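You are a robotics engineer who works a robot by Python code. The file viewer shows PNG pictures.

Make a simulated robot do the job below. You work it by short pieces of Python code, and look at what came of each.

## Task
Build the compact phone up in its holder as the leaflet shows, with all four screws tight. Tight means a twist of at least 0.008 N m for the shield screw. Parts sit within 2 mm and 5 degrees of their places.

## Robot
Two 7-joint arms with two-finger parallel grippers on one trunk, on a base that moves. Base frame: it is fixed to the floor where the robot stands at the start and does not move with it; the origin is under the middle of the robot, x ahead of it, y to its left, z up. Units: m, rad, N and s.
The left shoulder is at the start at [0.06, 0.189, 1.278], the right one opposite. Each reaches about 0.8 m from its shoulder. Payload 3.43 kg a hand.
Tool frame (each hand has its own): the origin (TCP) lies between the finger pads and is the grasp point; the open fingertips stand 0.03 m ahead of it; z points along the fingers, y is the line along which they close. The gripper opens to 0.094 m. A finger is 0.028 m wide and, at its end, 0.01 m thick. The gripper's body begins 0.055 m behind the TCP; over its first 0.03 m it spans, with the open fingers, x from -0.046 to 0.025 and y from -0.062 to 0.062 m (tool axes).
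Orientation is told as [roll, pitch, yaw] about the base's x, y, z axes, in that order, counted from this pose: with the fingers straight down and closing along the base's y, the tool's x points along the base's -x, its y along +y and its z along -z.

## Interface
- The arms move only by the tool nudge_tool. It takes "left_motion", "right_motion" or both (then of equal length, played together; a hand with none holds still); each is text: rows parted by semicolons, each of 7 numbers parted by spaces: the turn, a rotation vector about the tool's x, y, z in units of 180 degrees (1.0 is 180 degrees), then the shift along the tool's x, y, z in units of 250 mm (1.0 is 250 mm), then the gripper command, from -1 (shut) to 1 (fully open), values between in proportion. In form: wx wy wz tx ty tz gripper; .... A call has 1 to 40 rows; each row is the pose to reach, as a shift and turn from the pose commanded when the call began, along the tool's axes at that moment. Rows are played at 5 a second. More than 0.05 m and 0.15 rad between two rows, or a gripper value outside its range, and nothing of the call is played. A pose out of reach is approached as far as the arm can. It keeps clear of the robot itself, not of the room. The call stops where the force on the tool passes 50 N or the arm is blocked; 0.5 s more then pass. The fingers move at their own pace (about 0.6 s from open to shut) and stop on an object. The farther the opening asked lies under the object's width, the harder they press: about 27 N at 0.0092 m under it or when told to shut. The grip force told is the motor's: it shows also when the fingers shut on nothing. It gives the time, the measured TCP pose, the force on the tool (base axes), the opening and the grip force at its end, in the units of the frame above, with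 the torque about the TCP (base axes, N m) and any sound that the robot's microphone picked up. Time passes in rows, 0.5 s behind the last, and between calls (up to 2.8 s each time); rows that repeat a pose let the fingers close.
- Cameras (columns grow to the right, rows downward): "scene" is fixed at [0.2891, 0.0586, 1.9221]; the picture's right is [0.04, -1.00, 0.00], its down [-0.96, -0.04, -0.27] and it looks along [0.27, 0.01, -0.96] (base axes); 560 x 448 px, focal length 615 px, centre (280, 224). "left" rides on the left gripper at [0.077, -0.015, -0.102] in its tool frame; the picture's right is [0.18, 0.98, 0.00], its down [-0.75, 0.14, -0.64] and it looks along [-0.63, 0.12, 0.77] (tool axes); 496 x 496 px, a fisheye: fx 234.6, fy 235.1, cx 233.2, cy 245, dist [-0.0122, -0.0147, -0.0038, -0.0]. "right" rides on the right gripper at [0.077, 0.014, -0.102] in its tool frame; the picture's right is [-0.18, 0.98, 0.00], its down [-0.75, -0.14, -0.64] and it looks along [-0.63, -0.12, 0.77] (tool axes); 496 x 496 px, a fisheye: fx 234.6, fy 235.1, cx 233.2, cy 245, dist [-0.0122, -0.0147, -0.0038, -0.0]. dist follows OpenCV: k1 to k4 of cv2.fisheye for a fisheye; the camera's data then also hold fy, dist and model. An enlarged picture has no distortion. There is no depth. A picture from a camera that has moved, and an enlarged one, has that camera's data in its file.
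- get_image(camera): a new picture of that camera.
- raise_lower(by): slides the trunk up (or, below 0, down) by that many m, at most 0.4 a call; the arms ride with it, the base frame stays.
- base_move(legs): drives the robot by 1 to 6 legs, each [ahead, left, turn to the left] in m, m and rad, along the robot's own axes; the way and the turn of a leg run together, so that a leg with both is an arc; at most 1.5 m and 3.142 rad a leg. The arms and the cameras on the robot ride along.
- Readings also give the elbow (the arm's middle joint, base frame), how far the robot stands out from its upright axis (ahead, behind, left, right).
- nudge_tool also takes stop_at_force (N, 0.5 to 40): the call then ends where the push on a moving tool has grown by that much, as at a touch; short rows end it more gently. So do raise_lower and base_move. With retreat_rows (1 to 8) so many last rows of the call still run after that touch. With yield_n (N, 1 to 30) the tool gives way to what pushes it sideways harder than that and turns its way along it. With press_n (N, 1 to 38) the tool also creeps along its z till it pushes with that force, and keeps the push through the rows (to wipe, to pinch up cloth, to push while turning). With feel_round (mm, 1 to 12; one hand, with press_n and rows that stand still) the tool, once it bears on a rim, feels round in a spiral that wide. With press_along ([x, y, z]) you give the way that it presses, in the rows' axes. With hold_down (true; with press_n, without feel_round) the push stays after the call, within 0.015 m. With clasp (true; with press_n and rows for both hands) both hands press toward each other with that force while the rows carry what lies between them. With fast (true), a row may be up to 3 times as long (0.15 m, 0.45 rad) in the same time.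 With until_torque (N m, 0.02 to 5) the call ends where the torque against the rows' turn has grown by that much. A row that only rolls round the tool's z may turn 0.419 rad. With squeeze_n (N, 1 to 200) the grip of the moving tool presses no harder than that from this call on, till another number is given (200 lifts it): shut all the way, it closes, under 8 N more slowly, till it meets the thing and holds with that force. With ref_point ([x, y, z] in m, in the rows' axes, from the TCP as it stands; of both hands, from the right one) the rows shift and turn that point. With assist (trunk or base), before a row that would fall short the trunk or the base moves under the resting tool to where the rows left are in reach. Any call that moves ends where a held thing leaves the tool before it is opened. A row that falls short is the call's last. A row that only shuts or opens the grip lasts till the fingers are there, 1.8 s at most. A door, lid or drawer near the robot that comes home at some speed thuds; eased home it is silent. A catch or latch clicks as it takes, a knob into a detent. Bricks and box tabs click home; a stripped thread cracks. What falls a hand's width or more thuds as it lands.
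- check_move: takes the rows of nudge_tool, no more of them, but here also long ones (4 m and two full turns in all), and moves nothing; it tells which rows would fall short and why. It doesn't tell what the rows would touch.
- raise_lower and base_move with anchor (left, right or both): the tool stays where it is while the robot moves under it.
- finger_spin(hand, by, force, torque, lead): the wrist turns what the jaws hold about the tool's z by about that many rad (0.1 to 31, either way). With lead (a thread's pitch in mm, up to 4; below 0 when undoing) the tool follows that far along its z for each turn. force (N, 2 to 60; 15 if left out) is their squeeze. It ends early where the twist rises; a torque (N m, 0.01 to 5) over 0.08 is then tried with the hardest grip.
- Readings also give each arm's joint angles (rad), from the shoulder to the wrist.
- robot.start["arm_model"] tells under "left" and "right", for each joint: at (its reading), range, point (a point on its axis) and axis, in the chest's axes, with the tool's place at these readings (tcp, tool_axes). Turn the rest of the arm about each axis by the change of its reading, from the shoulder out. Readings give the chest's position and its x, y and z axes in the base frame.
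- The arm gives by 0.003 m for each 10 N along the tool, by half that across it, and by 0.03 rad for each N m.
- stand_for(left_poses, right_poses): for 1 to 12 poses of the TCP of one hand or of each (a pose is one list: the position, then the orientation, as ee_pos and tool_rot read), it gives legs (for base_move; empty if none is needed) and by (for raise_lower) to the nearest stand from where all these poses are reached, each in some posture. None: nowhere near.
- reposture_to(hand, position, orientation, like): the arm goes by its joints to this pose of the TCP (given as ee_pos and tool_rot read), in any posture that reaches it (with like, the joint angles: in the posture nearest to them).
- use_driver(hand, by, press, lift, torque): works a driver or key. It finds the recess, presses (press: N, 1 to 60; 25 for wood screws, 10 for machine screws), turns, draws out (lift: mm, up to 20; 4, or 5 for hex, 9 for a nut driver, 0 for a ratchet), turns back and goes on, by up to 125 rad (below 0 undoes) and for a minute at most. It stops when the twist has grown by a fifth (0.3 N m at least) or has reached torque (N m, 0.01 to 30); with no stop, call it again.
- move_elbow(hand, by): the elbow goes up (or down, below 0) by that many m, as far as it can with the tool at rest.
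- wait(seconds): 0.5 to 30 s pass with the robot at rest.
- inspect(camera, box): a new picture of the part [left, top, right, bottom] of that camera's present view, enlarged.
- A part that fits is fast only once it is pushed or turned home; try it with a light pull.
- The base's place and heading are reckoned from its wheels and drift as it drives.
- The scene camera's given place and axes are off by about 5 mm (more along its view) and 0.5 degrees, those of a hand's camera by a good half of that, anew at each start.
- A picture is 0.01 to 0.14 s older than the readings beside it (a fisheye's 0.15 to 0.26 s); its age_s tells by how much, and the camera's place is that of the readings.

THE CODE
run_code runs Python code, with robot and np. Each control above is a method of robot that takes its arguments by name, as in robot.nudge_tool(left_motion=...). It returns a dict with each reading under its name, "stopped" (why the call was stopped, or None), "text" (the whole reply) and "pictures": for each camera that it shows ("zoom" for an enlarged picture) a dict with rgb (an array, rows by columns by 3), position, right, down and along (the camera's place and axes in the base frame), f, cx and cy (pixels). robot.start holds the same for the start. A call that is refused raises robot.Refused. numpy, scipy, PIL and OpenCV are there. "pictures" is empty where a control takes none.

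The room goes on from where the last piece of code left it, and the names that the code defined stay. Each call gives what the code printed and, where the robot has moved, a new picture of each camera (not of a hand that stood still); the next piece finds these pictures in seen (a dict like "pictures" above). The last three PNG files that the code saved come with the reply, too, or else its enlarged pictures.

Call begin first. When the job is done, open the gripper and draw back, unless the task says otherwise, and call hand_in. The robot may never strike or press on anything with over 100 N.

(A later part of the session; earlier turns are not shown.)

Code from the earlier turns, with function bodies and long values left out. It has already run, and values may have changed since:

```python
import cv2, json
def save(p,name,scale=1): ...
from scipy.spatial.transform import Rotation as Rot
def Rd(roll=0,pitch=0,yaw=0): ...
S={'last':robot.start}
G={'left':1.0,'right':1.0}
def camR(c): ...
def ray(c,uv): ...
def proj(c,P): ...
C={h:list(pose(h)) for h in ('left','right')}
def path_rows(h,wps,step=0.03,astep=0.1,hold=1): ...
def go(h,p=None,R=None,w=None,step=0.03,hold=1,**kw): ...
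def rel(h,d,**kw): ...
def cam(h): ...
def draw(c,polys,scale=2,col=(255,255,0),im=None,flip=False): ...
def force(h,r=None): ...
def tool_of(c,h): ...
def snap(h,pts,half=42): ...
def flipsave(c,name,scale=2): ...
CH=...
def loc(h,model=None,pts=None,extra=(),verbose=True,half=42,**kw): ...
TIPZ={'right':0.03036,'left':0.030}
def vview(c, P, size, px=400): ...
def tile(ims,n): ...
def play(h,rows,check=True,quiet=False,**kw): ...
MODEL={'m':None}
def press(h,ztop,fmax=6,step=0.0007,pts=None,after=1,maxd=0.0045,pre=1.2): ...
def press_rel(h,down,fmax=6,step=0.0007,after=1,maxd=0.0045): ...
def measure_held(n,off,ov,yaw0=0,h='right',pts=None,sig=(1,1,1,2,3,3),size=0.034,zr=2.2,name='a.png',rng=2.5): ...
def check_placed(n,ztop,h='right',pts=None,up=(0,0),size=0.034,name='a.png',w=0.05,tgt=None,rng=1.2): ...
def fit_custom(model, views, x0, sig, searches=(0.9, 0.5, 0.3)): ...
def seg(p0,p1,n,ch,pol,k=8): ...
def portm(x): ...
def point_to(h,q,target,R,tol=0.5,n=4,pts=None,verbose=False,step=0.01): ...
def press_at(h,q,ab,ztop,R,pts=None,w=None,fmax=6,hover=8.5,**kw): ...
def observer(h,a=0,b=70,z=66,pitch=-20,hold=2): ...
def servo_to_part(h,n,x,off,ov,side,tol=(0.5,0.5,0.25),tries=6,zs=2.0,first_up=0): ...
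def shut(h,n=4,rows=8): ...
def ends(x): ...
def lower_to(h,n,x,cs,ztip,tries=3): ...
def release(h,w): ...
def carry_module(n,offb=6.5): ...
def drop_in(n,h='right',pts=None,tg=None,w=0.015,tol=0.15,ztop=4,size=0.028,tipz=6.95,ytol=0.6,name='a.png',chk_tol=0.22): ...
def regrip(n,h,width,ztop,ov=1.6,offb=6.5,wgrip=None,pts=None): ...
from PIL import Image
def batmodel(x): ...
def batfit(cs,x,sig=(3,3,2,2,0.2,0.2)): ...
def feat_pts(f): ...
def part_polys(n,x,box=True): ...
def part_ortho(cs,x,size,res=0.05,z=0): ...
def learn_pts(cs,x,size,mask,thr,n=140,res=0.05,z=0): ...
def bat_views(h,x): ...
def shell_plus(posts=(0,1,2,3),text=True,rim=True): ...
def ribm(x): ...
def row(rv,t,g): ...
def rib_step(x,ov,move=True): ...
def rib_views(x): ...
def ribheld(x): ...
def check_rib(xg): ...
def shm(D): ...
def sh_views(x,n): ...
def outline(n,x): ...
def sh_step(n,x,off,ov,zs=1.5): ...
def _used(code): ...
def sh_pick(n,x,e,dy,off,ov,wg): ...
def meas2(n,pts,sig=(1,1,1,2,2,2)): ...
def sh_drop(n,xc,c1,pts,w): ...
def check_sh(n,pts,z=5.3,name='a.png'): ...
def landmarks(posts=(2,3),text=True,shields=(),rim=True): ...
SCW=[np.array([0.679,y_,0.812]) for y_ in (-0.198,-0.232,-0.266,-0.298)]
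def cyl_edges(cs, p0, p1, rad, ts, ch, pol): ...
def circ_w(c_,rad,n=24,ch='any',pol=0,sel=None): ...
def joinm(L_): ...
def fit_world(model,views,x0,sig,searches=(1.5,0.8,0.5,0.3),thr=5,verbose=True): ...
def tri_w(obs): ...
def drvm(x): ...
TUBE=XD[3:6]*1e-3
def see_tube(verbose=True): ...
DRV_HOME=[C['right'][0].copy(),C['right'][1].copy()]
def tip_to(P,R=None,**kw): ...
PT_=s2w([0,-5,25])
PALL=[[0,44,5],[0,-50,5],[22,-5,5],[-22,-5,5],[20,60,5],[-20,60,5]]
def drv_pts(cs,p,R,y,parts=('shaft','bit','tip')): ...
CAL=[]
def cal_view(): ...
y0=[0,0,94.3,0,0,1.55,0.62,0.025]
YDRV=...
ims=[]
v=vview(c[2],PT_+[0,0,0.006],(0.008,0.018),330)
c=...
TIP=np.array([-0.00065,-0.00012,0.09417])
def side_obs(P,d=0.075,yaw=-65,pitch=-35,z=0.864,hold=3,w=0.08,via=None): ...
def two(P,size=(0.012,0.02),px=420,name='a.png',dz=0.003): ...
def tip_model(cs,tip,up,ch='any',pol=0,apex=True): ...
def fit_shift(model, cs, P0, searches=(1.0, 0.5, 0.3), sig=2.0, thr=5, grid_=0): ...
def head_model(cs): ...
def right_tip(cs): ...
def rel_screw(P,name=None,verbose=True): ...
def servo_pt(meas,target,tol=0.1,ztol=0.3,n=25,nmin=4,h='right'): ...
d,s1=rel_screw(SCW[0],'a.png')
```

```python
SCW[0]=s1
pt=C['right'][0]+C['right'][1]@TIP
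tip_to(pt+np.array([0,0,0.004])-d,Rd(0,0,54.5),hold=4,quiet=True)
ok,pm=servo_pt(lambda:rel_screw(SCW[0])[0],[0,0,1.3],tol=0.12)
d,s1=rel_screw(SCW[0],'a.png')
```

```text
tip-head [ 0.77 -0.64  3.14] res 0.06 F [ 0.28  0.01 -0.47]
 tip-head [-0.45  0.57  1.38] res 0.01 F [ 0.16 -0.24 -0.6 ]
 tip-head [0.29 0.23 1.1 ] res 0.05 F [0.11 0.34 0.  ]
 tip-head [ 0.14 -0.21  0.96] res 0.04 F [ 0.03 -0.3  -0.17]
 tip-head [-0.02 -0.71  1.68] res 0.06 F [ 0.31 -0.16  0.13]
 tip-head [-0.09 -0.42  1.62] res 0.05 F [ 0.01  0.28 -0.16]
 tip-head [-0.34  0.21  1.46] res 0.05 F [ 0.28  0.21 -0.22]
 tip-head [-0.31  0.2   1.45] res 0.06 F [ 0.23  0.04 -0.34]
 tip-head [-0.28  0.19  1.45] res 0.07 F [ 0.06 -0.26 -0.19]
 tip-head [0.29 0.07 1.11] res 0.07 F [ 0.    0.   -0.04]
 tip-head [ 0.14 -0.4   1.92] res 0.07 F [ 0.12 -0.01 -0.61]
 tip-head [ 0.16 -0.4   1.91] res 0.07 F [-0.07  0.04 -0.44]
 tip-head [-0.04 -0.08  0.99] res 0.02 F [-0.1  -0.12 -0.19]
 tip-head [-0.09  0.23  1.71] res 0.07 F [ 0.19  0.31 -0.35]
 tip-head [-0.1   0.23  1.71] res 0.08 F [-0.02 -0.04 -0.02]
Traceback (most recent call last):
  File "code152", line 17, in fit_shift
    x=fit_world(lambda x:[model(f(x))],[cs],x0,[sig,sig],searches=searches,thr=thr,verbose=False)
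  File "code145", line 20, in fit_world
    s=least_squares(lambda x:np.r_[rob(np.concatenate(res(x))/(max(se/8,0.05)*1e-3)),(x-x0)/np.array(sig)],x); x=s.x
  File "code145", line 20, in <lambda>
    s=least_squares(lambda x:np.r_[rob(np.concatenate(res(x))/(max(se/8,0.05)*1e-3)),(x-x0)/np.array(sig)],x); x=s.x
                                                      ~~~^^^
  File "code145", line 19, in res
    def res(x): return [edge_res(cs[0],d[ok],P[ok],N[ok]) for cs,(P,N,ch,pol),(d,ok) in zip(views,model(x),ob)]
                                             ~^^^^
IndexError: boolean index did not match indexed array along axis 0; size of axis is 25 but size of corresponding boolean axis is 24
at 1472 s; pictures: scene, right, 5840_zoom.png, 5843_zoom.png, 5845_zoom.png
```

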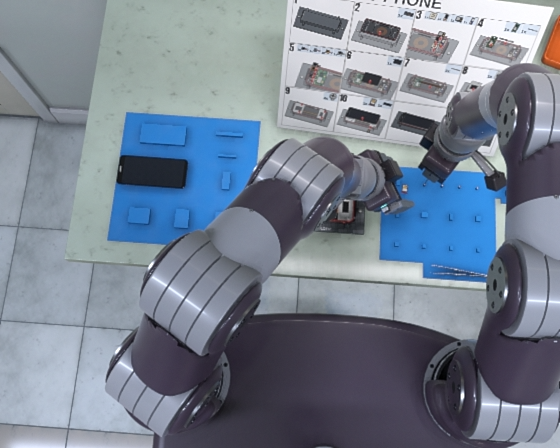

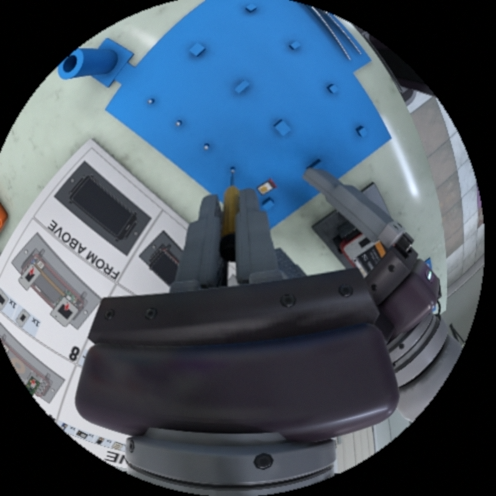

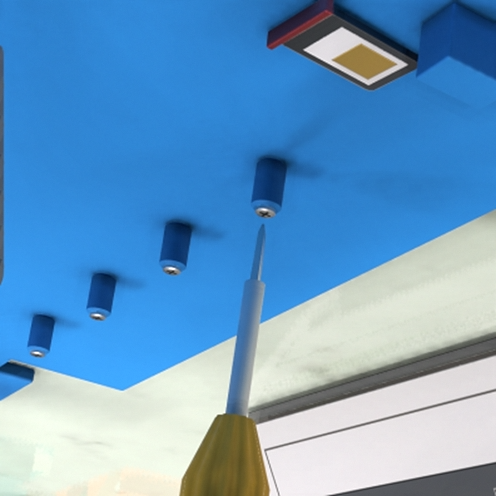

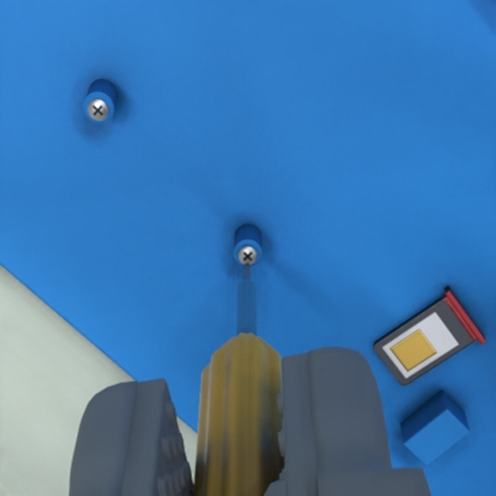

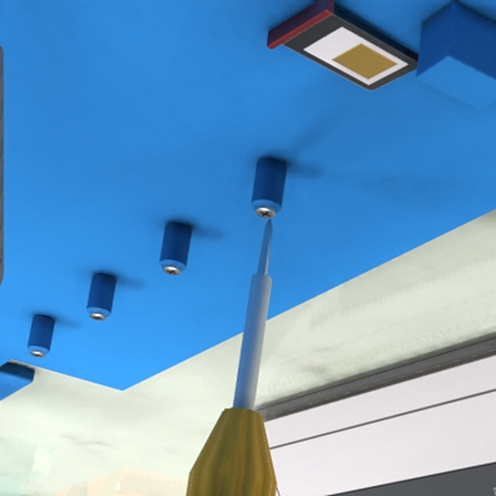

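```python
def head_model(cs):
    cd=-camR(cs[0])[:,2].copy(); cd[2]=0; cd/=np.linalg.norm(cd)
    return lambda P:circ_w(P-[0,0,0.00042],1.57e-3,40,'blue',1,lambda N:N@cd>-0.35)
ok,pm=servo_pt(lambda:rel_screw(SCW[0],verbose=False)[0],[0,0,1.2],tol=0.3,n=10,nmin=7)
go('right',hold=6,quiet=True,check=False); f0=force('right')
for k in range(1,7):
    r=go('right',pm-[0,0,0.0006*k+0.0004],hold=5,quiet=True,check=False)
    d,s1=rel_screw(SCW[0],'a.png')
    if (force('right')-f0)[2]>1.2: break
```

```text
servo False 10 err [ 0.14 -0.05 -0.92] cmd-mean [-0.02  0.01  0.15]
 tip-head [-0.18  0.48 -0.76] res 0.29 F [ 0.21 -0.07 -0.33]
 tip-head [-0.17  0.48 -0.77] res 0.29 F [ 0.12  0.25 -0.38]
 tip-head [-0.1   0.37 -0.93] res 0.18 F [0.28 0.   0.51]
 tip-head [ 0.07  0.12 -1.07] res 0.16 F [ 0.07 -0.16  1.09]
at 1491 s; pictures: scene, a.png
```

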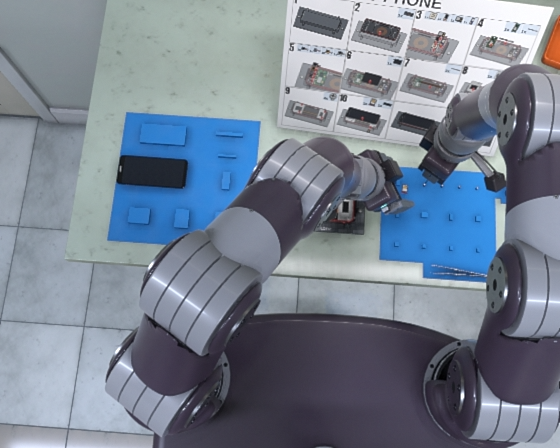

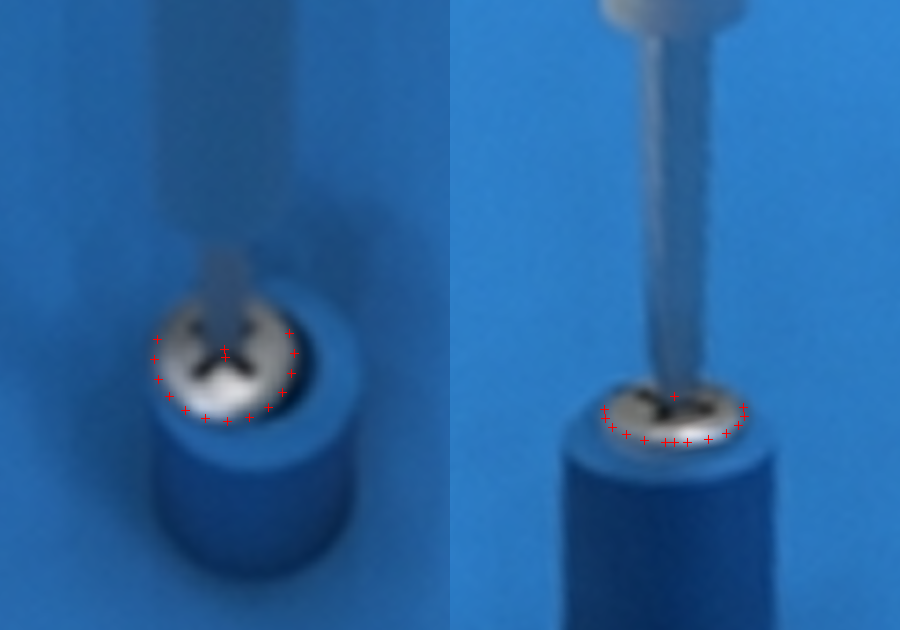

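```python
rel('right',[0,0,0.004],step=0.001,hold=1,quiet=True,check=False); rel('right',[0,0,0.006],step=0.002,hold=4,check=False)
a_,b_,vs=two(SCW[0],size=(0.012,0.02),dz=0.005)
```

```text
right at [ 0.6792 -0.1985  0.9145] [ 0.   0.  54.5] err [-0.2 -1.2 -0.6] [-0.  -0.2 -0.2] F [0.15, -0.06, -0.44] w 0.0129 gf 27.0
at 1494 s; pictures: scene, right, a.png
```

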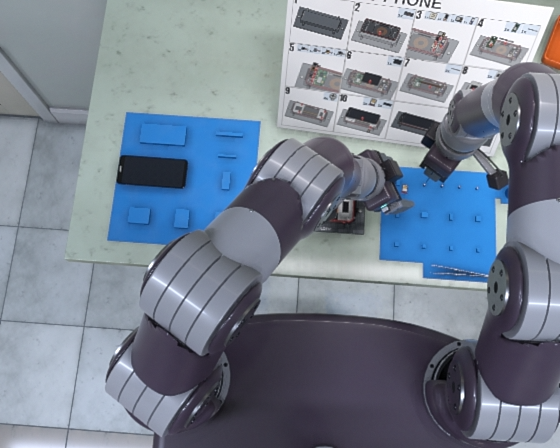

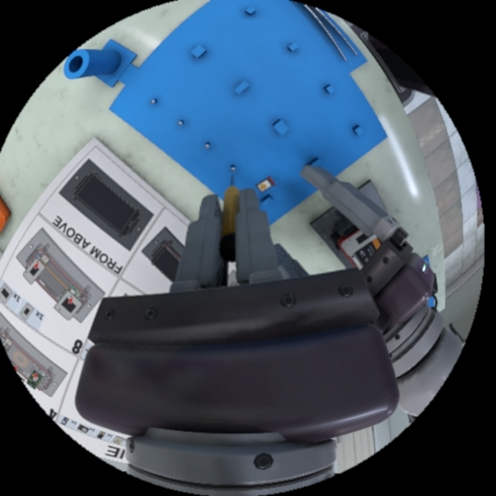

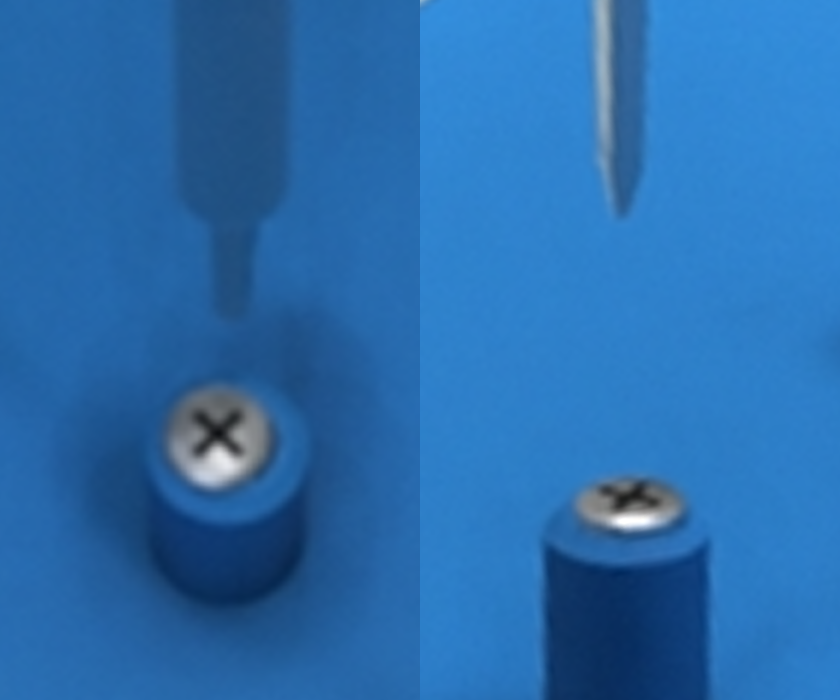

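```python
HS=[10.1]
def tip_model(cs,tip,up,ch='any',pol=0,apex=False,hs=None):
    hs=HS[0] if hs is None else hs
    L_=[cyl_edges(cs,tip+up*0.0112,tip+up*0.02,1.575e-3,np.linspace(0,1,8),ch,pol)]
    for t_ in np.linspace(3.0,8,6): L_.append(cyl_edges(cs,tip,tip+up*0.01,(0.655+0.025*(t_-5))*1e-3,[t_/10],ch,pol))
    cd=cs[0]['position']-tip; cd-=up*(cd@up); cd/=np.linalg.norm(cd); la=np.cross(up,cd)
    P=np.array([tip+up*hs*1e-3+1.5e-3*(np.cos(a)*cd+np.sin(a)*la) for a in np.radians([-56,-50,-44,44,50,56])]); L_.append((P,np.array([-up]*6),[ch]*6,np.full(6,pol)))
    if apex: L_.append((np.array([tip]*4),np.array([-up]*4),[ch]*4,np.full(4,pol)))
    return joinm(L_)
a_=snap('right',[SCW[0]+[0,0,0.008]]); b_=snap('left',[SCW[0]+[0,0,0.014]]); t1,up=right_tip(a_)
t2,v2=fit_shift(lambda q:tip_model(b_,q,up,'blue',1),b_,t1,(0.5,0.3),grid_=2.5); print(t2-t1)
v=vview(b_,t2+[0,0,0.005],(0.006,0.014),400); im1=np.array(draw(v,[[q] for q in tip_model(b_,t2,up,apex=True)[0]],1,(255,0,0)))
v1=vview(a_,t1+[0,0,0.002],(0.006,0.014),400); im2=np.array(draw(v1,[[t1]],1,(255,0,0)))
st=lambda im:np.uint8(np.clip((np.float32(im)-im.min((0,1)))/(im.max((0,1))-im.min((0,1)))*255,0,255))
save(np.hstack([im1,st(v['rgb']),im2,st(v1['rgb'])]),'a.png')
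```

```text
[0.0011 0.0002 0.0006]
at 1494 s; pictures: a.png
```

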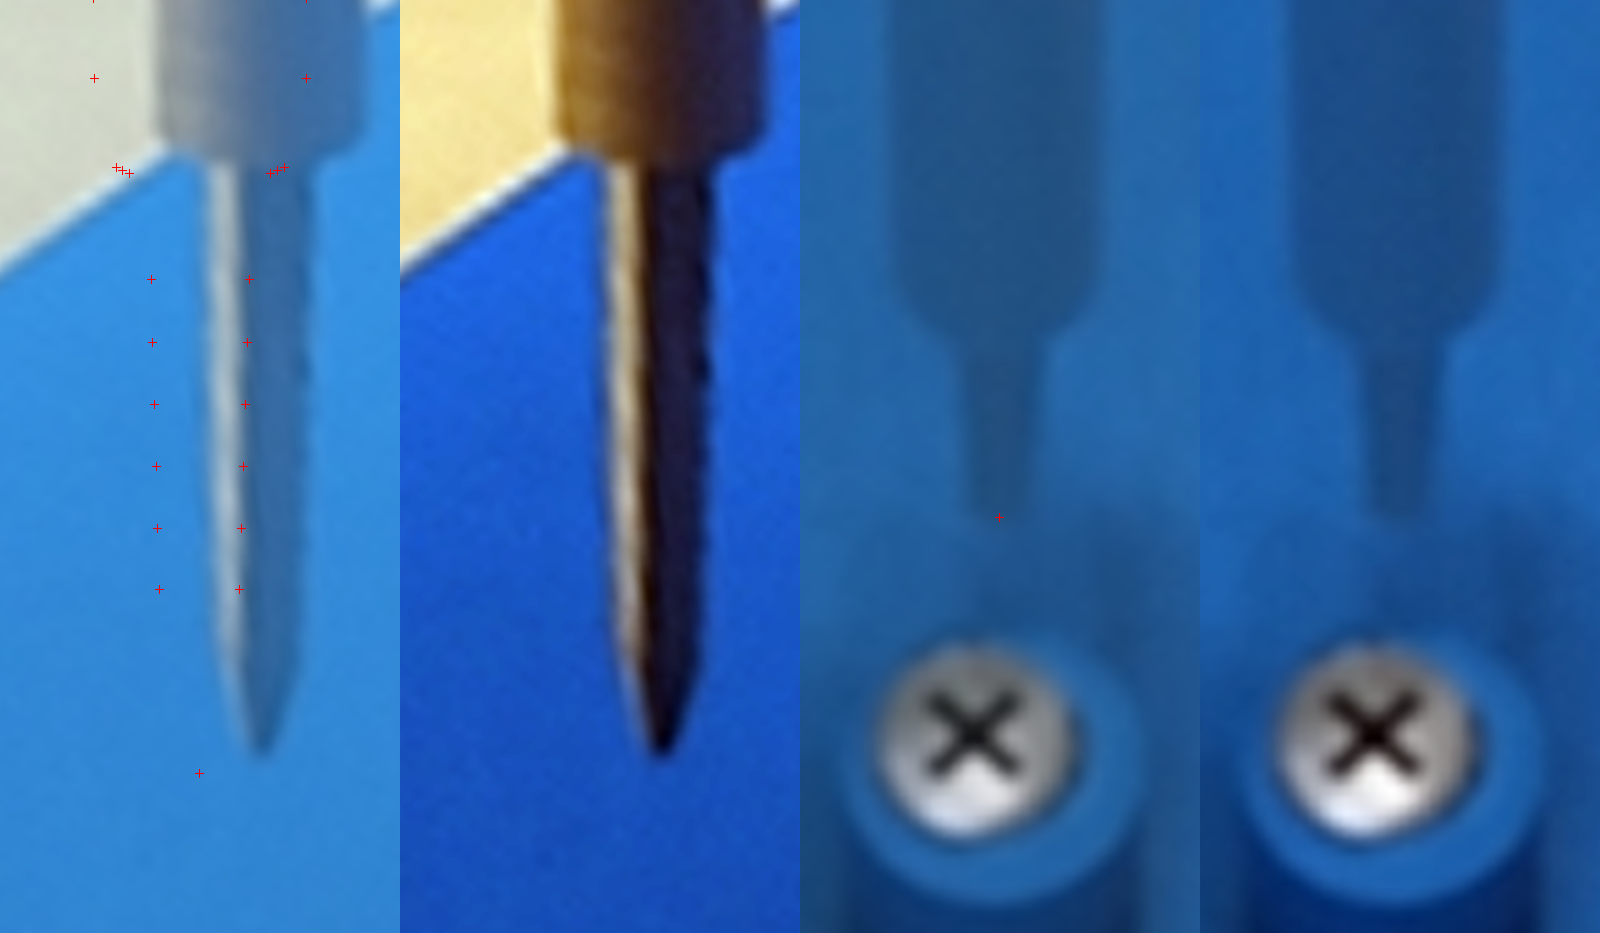

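```python
def tip_model(cs,tip,up,ch='any',pol=0,apex=False,hs=None):
    hs=HS[0] if hs is None else hs
    L_=[cyl_edges(cs,tip+up*0.0110,tip+up*0.024,1.575e-3,np.linspace(0,1,14),ch,pol)]
    for t_ in (4.0,8.0): L_.append(cyl_edges(cs,tip,tip+up*0.01,(0.68+0.03*(t_-5))*1e-3,[t_/10],ch,pol))
    cd=cs[0]['position']-tip; cd-=up*(cd@up); cd/=np.linalg.norm(cd); la=np.cross(up,cd)
    P=np.array([tip+up*hs*1e-3+1.5e-3*(np.cos(a)*cd+np.sin(a)*la) for a in np.radians([-58,-54,-50,-46,-42,42,46,50,54,58])]); L_.append((P,np.array([-up]*10),[ch]*10,np.full(10,pol)))
    if apex: L_.append((np.array([tip]*4),np.array([-up]*4),[ch]*4,np.full(4,pol)))
    return joinm(L_)
def fit_shift(model,cs,P0,searches=(1.0,0.5,0.3),sig=2.0,thr=5,grid_=0):
    v=P0-cs[0]['position']; v/=np.linalg.norm(v); e1=np.cross(v,[0,0,1.]); e1/=np.linalg.norm(e1); e2=np.cross(v,e1); x0=np.zeros(2)
    f=lambda x:P0+(x[0]*e1+x[1]*e2)*1e-3
    if grid_:
        vv=vview(cs,P0,0.06,1200); im=cv2.GaussianBlur(np.float32(vv['rgb']),(0,0),2.5); gy,gx=np.gradient(im,axis=(0,1))
        P,N,ch,pol=model(P0); uv=proj(vv,P); dn=proj(vv,P+N*1e-4)-uv; dn/=np.linalg.norm(dn,axis=1)[:,None]+1e-9; W=np.array([CH[c] for c in ch]); isany=np.array([c=='any' for c in ch])
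        sh=np.array([(a,b) for a in np.arange(-grid_,grid_+.01,0.1) for b in np.arange(-grid_,grid_+.01,0.1)])
        j=np.round(uv[None,:,0]+sh[:,None,0]*20-0.5).astype(int).clip(0,1199); i=np.round(uv[None,:,1]+sh[:,None,1]*20-0.5).astype(int).clip(0,1199)
        g3=gx[i,j]*dn[None,:,0,None]+gy[i,j]*dn[None,:,1,None]; g=(g3*W[None]).sum(2); g=np.where(pol[None]==0,abs(g),g*pol[None]); g[:,isany]=np.linalg.norm(g3[:,isany],axis=2)/1.5
        x0=sh[np.tanh(g/5).mean(1).argmax()]
    x=fit_world(lambda x:[model(f(x))],[cs],x0,[sig,sig],searches=searches,thr=thr,verbose=False)
    return f(x),v
HS[0]=10.15
t2,v2=fit_shift(lambda q:tip_model(b_,q,up),b_,t1,(0.4,0.3),grid_=2.5); print(t2-t1)
v=vview(b_,t2+[0,0,0.005],(0.006,0.014),400); im1=np.array(draw(v,[[q] for q in tip_model(b_,t2,up,apex=True)[0]],1,(255,0,0)))
def rel_screw(P,name=None,verbose=True,ims=None):
    a_=snap('right',[P+[0,0,0.004]]); b_=snap('left',[P+[0,0,0.012]])
    t1,up=right_tip(a_); s1,v1=fit_shift(head_model(a_),a_,P,(0.4,0.3),grid_=2.5)
    s2,v2=fit_shift(head_model(b_),b_,P,(0.4,0.3),grid_=3.0)
    t2,_=fit_shift(lambda q:tip_model(b_,q,up),b_,t1+(s2-s1),(0.4,0.3),grid_=2.5)
    A_=np.vstack([np.eye(3)-np.outer(v,v) for v in (v1,v2)]); y_=np.r_[A_[:3]@(t1-s1),A_[3:]@(t2-s2)]; d=np.linalg.lstsq(A_,y_,rcond=None)[0]
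    if verbose: print(' tip-head',(d*1e3).round(2),'res %.2f'%(np.linalg.norm(A_@d-y_)*1e3),'F',force('right'))
    if name or ims is not None:
        o=[]
        for cs,s_,t_ in ((a_,s1,t1),(b_,s2,t2)):
            v=vview(cs,s_+[0,0,0.001],(0.008,0.010),280); o.append(np.array(draw(v,[[s_],[t_]],1,(255,0,0))))
        if name: save(np.hstack(o),name)
        if ims is not None: ims.append(np.vstack(o))
    return d,s1
d,s1=rel_screw(SCW[0],'b.png'); save(im1,'a.png')
```

```text
[ 0.0003 -0.0002  0.0007]
 tip-head [ 0.38 -0.2   8.37] res 0.01 F [ 0.15 -0.06 -0.44]
at 1494 s; pictures: b.png, a.png
```

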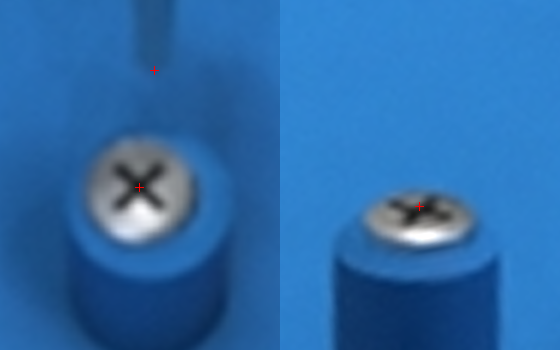

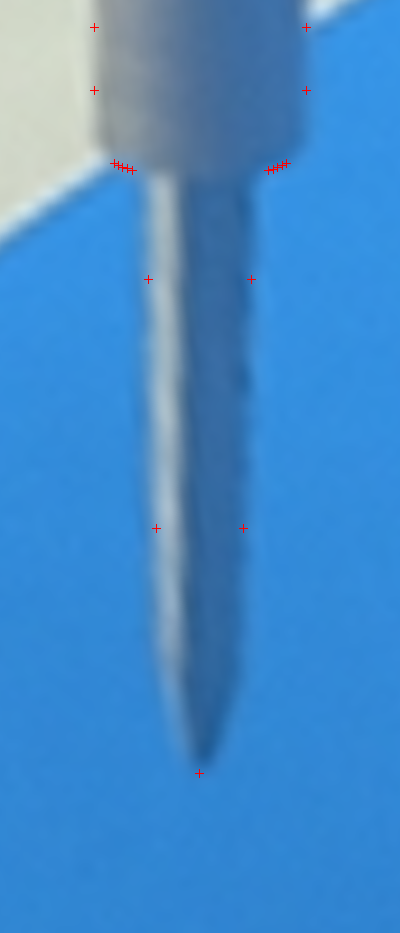

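```python
SCW[0]=s1
rel('right',np.array([0,0,0.002])-d,step=0.004,hold=4,quiet=True)
ok,pm=servo_pt(lambda:rel_screw(SCW[0],verbose=False)[0],[0,-0.1,1.5],tol=0.3,n=10,nmin=8)
go('right',hold=6,quiet=True,check=False); f0=force('right'); ims=[]
for k in range(1,8):
    r=go('right',pm-[0,0,0.0007*k+0.0003],hold=5,quiet=True,check=False)
    d,s1=rel_screw(SCW[0],ims=ims); print('   head',((s1-SCW[0])*1e3).round(2))
    if (force('right')-f0)[2]>2.5: break
save(np.hstack(ims),'a.png')
```

```text
servo True 8 err [ 0.05 -0.11  0.1 ] cmd-mean [-0.01  0.01 -0.01]
 tip-head [-0.13  0.27  0.36] res 0.07 F [-0.08  0.07 -0.27]
   head [0.26 0.74 0.29]
 tip-head [-0.    0.02 -0.6 ] res 0.07 F [-0.17 -0.12  0.39]
   head [-0.66  0.85  0.03]
 tip-head [ 0.01 -0.04 -0.73] res 0.05 F [ 0.04 -0.13 -0.12]
   head [-0.73  0.92  0.02]
 tip-head [ 0.04 -0.   -0.8 ] res 0.07 F [ 0.15 -0.55  2.59]
   head [-0.88  0.84 -0.05]
at 1512 s; pictures: scene, right, a.png
```

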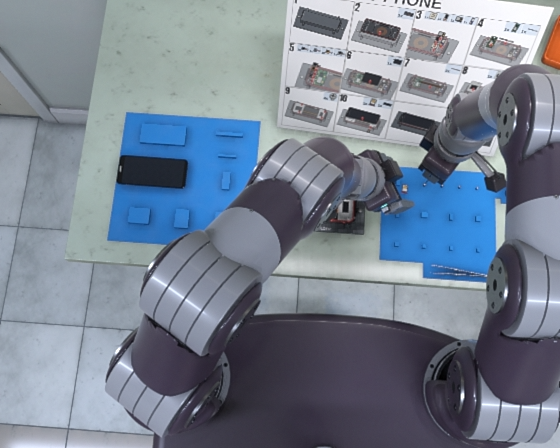

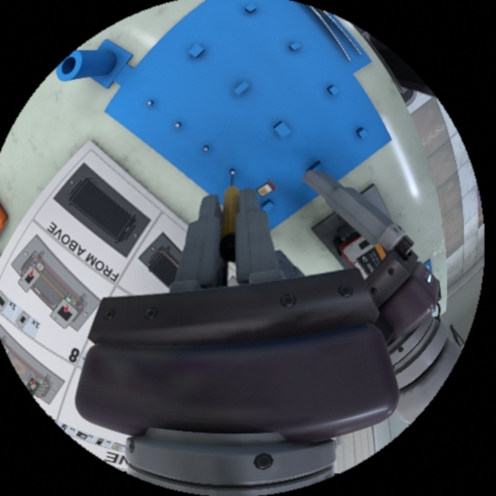

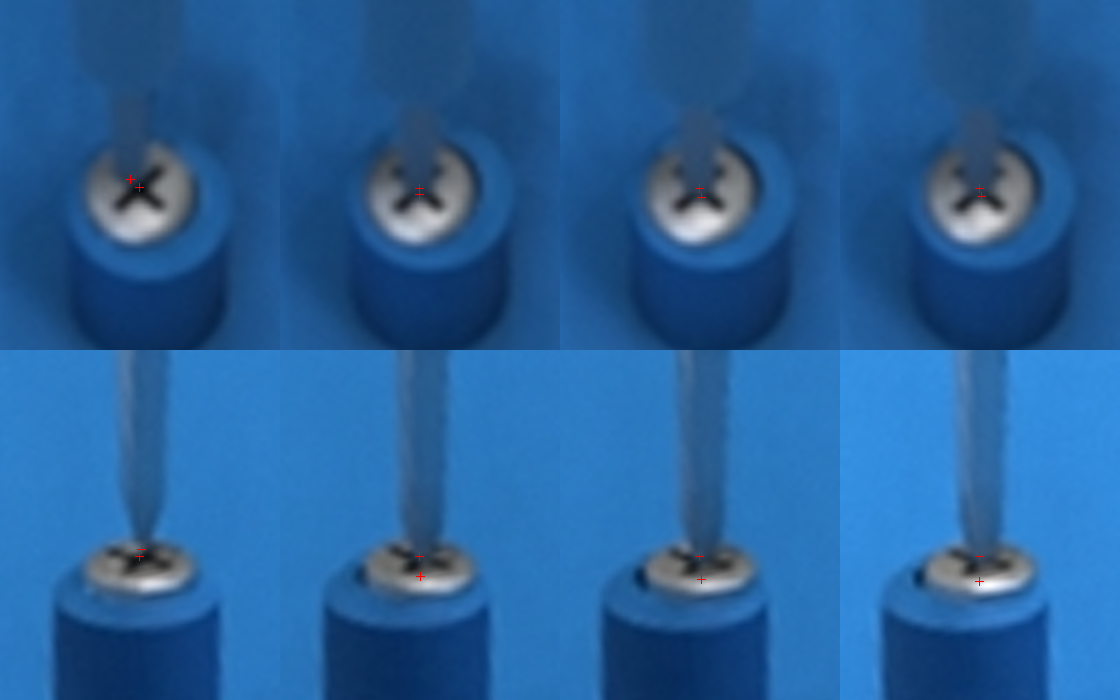

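```python
ims=[]; p0=C['right'][0].copy()
for dz in (0.8,1.6,2.6,4.5):
    r=go('right',p0+[0,0,dz*1e-3],step=0.0007,hold=4,quiet=True,check=False)
    a_,b_,vs=two(SCW[0],size=(0.008,0.012),px=280,name=None,dz=0.0015); ims.append(tile(vs,1)); print(force('right'))
save(np.hstack(ims),'a.png')
```

```text
[-0.05 -0.49  0.19]
[-0.07  0.11 -0.06]
[-0.03 -0.34 -0.27]
[-0.08  0.51 -0.15]
at 1517 s; pictures: scene, right, a.png
```

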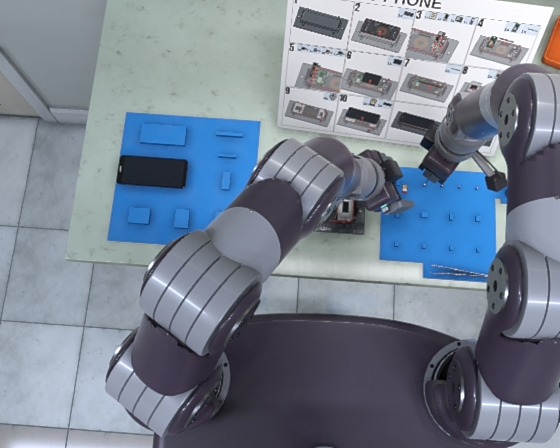

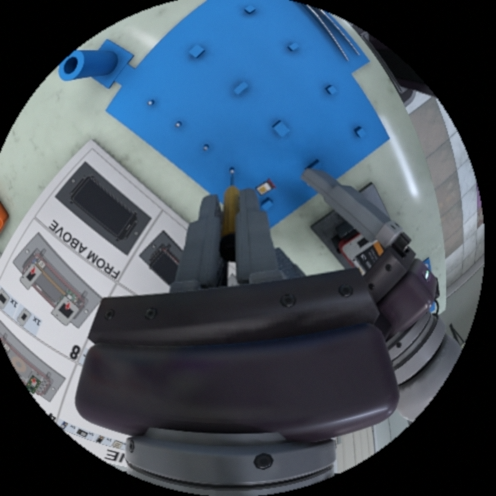

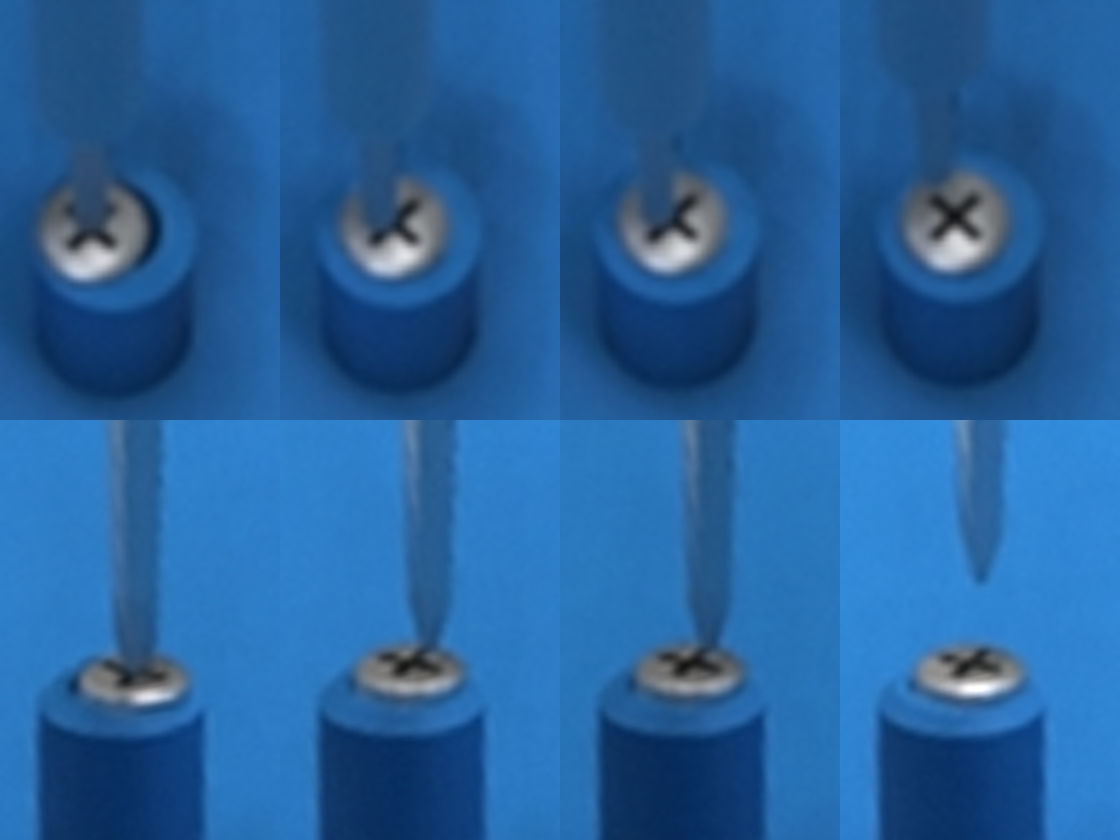

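```python
def driver_back():
    go('right',np.r_[C['right'][0][:2],0.984],hold=0,quiet=True,step=0.02)
    go('right',np.r_[DRV_HOME[0][:2],0.984],DRV_HOME[1],hold=0,quiet=True)
    go('right',np.r_[DRV_HOME[0][:2],0.945],hold=3,quiet=True,step=0.01)
    go('right',np.r_[DRV_HOME[0][:2],0.930],hold=3,step=0.005,check=False)
    q,V,m_,R_=see_tube(False)
    for z_ in (0.922,0.914,0.906,0.902,0.9000,0.8990):
        r=go('right',np.r_[DRV_HOME[0][:2],z_],hold=3,step=0.003,check=False,quiet=True); f=force('right'); print(z_,f)
        if np.linalg.norm(f)>3: print('force!'); return False
        if f[2]>0.8: break
    release('right',0.03); go('right',w=0.05,hold=1,quiet=True)
    go('right',np.r_[DRV_HOME[0][:2],0.975],hold=4,step=0.012,quiet=True); return True
driver_back()
V=snap('right',[TUBE+[0,0,0.025]]); save(vview(V,TUBE+[0,0,0.025],(0.05,0.06),500),'a.png')
```

```text
right at [ 0.6699 -0.3631  0.93  ] [  0.    0.  -35.5] err [-0.8  0.4  0. ] [0.1 0.2 0.1] F [0.56, -0.46, -0.25] w 0.0129 gf 27.3
tube in tool [-1.22 -0.27 68.12] tilt [  0.06   0.1  -35.5 ]
0.922 [-0.33 -0.01 -0.33]
0.914 [-0.65 -0.44  0.17]
0.906 [ 0.28  0.1  -0.3 ]
0.902 [-0.09  0.21 -0.1 ]
0.9 [-0.12 -0.17 -0.22]
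0.899 [ 0.26  0.08 -0.22]
right at [ 0.6699 -0.3631  0.899 ] [  0.    0.  -35.5] err [-0.7  0.1 -0.4] [0.2 0.2 0.1] F [0.12, 0.24, -0.1] w 0.0297 gf 0.0
at 1537 s; pictures: scene, right, a.png
```

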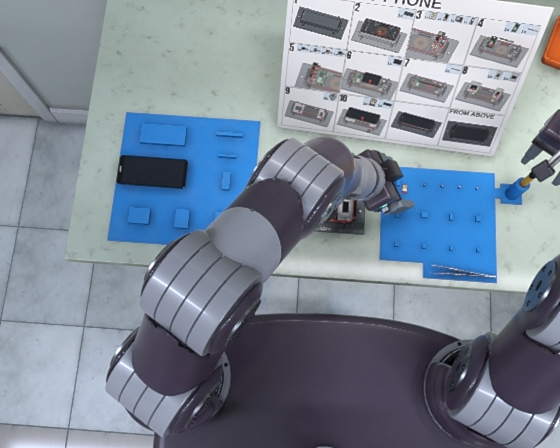

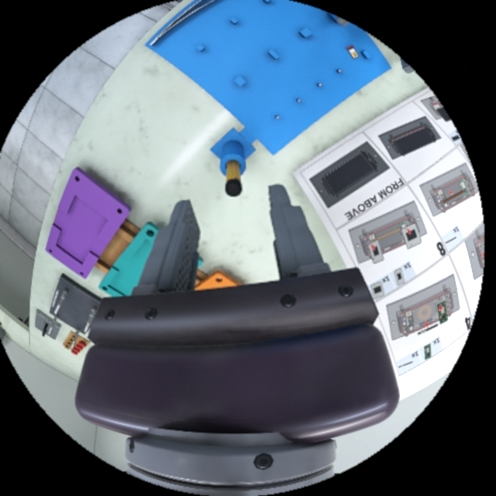

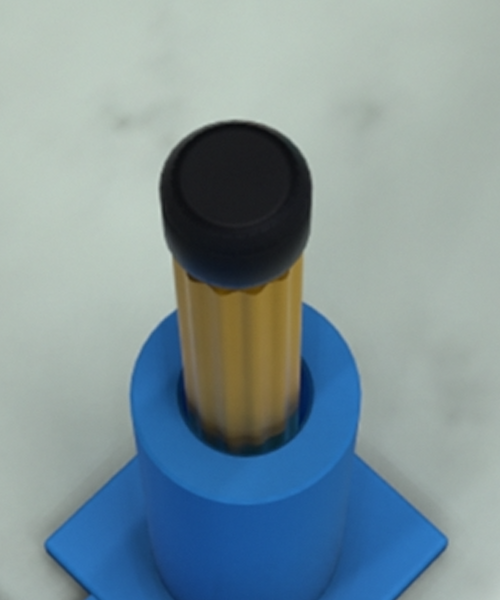

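```python
SX=0.009
def pick_pose(P,yaw,dz):
    R=Rd(0,0,yaw); return np.array(P)+[0,0,dz]-R@np.array([SX,0,0.03]),R
lc=snap('left',[SCW[0]])[0]['position']; YP=np.degrees(np.arctan2(*(lc-SCW[0])[[1,0]])); print(lc,YP,SCW[0])
go('right',[0.67,-0.27,0.975],Rd(0,0,40),w=0.0105,hold=0,quiet=True)
go('right',*pick_pose(SCW[0],YP,0.07),hold=0,quiet=True)
go('right',*pick_pose(SCW[0],YP,0.005),hold=4,step=0.012); print(S['last']['right_joint angles'])
a_,b_,vs=two(SCW[0],size=(0.036,0.03),px=720,dz=0.004)
```

```text
[ 0.5992 -0.0284  0.9005] 115.06870264128456 [ 0.6791 -0.1993  0.8118]
right at [ 0.6753 -0.1911  0.8468] [  0.    0.  115.1] err [-2.1 -0.2  1. ] [-0.2 -0.1  0.1] F [0.24, -0.3, -0.05] w 0.0103 gf 0.1
[0.0, 0.784, 0.613, 1.513, -0.017, 0.229, -1.995]
at 1546 s; pictures: scene, right, a.png
```

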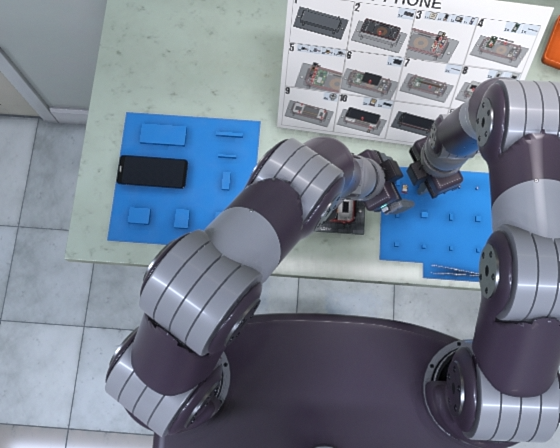

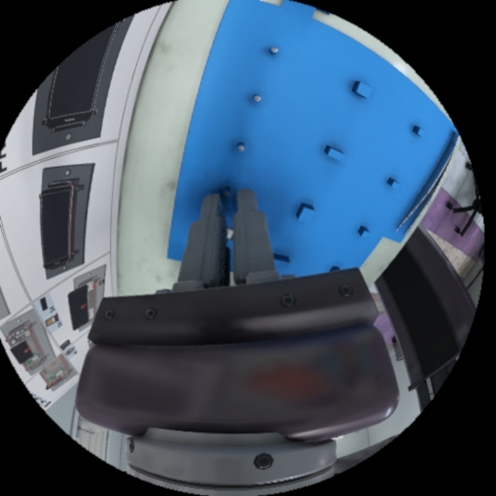

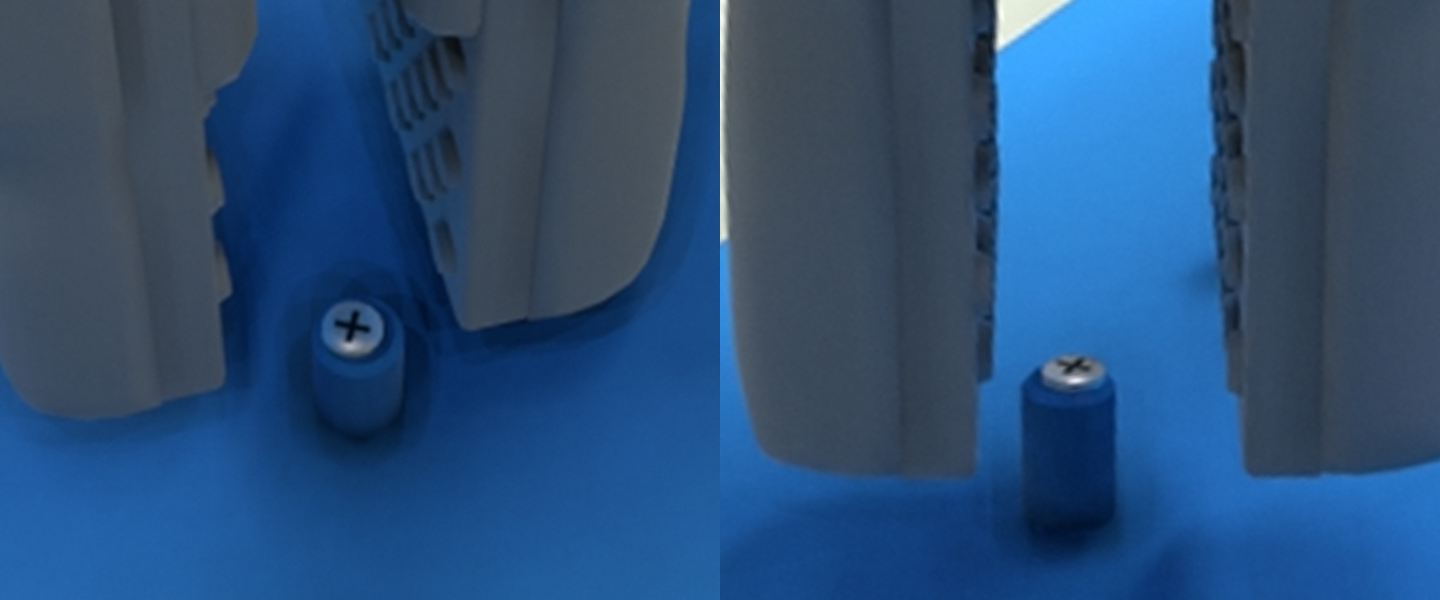

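```python
p,R=tool_of(a_[0],'right')
for uv in ((223,388),(465,330)):
    d_=ray(vs[0],np.array(uv,float))@R; o_=(vs[0]['position']-p)@R
    print('z=TIPZ',((o_+d_*(TIPZ['right']-o_[2])/d_[2])*1e3).round(2),' x=13.3',((o_+d_*(0.0133-o_[0])/d_[0])*1e3).round(2))
for uv in ((975-720,478),(1245-720,475)):
    d_=ray(vs[1],np.array(uv,float))@R; o_=(vs[1]['position']-p)@R
    print('left: x=-13.3',((o_+d_*(-0.0133-o_[0])/d_[0])*1e3).round(2))
print(S['last']['right_gripper_width'])
Image.new('RGB',(8,8)).save('t.png')
```

```text
z=TIPZ [13.37  6.01 30.36]  x=13.3 [13.3  6.  30.5]
z=TIPZ [13.26 -6.32 30.36]  x=13.3 [13.3  -6.31 30.28]
left: x=-13.3 [-13.3   -6.54  29.17]
left: x=-13.3 [-13.3    5.53  29.03]
0.0103
at 1546 s; pictures: t.png
```

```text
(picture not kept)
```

```python
ZC=0.03038
def corner_model(p,R,w,sx=-1):
    def m(P):
        o=P-(p+R@[sx*0.0133,0,ZC]); Ps=[];Ns=[]
        for s_ in (-1,1):
            for t_ in np.linspace(1.5,4.0,8): Ps.append([sx*0.0133,s_*(w/2+t_*1e-3),ZC]); Ns.append([0,0,1])
            for t_ in np.linspace(0.5,2.6,5): Ps.append([sx*0.0133,s_*(w/2+0.00097),ZC-t_*1e-3]); Ns.append([0,-s_,0])
        return p+np.array(Ps)@R.T+o,np.array(Ns,float)@R.T,['any']*len(Ps),np.zeros(len(Ps))
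    return m
def head_in_tool(P,w=0.0103,name=None,verbose=True):
    a_=snap('right',[P]); b_=snap('left',[P]); p,R=tool_of(a_[0],'right')
    s1,v1=fit_shift(head_model(a_),a_,P,(0.4,0.3),grid_=2.5); s2,v2=fit_shift(head_model(b_),b_,P,(0.4,0.3),grid_=3.0)
    c0=p+R@[-0.0133,0,ZC]; c2_,vc=fit_shift(corner_model(p,R,w),b_,c0+(s2-s1),(0.4,0.3),grid_=2.5)
    # left camera moved so that the corners fall where the right hand has them
    off=c2_-c0; off-=vc*(off@vc)
    Q,res=tri_w([(a_[0],s1),(dict(position=b_[0]['position']-off),s2-off)]); q=((Q-p)@R-[0,0,ZC])*1e3
    if verbose: print(' head in tool',q.round(2),'res %.2f'%(res[0]*1e3),'F',force('right'))
    if name:
        v_=vview(a_,s1,(0.02,0.016),600); v2_=vview(b_,s2-[0,0,0.003],(0.024,0.0192),600)
        save(np.hstack([np.array(draw(v_,[[s1]],1,(255,0,0))),np.array(draw(v2_,[[s2]]+[[q_] for q_ in corner_model(p,R,w)(c2_)[0]],1,(255,0,0)))]),name)
    return q,s1,R
def servo_head(P,ov=0.88,n=40):
    hist=[]
    for k in range(n):
        q,s1,R=head_in_tool(P,verbose=False); e=q-[SX*1e3,0,-ov]
        if np.abs(e).max()>1.5: hist=[]
        hist.append(C['right'][0]+R@e*1e-3); pm=np.mean(hist[-8:],0)
        ok=abs(e[0])<0.7 and abs(e[1])<0.2 and abs(e[2])<0.13 and len(hist)>=2
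        if ok or k==n-1: break
        rows=path_rows('right',[(pm,C['right'][1])],step=0.003,hold=4)
        if np.linalg.norm(pm-C['right'][0])<0.0006: rows=[(pm+[0,0,0.0009],C['right'][1],G['right'])]*2+rows
        play('right',rows,quiet=True,check=False)
    print('servo_head',ok,k+1,q.round(2)); return ok
q,s1,R=head_in_tool(SCW[0],name='b.png')
rel('right',R@(q-[9,0,1.0])*1e-3,step=0.003,hold=4,quiet=True)
q,s1,R=head_in_tool(SCW[0])
ok=servo_head(SCW[0]); q,s1,R=head_in_tool(SCW[0],name='a.png')
```

```text
head in tool [ 9.29 -1.94  4.9 ] res 0.17 F [ 0.24 -0.3  -0.05]
 head in tool [8.29 0.47 1.26] res 0.02 F [-0.14 -0.12  0.04]
servo_head True 5 [ 8.54  0.03 -0.89]
 head in tool [ 8.51  0.01 -0.91] res 0.27 F [-0.02 -0.06 -0.21]
at 1553 s; pictures: scene, right, b.png, a.png
```

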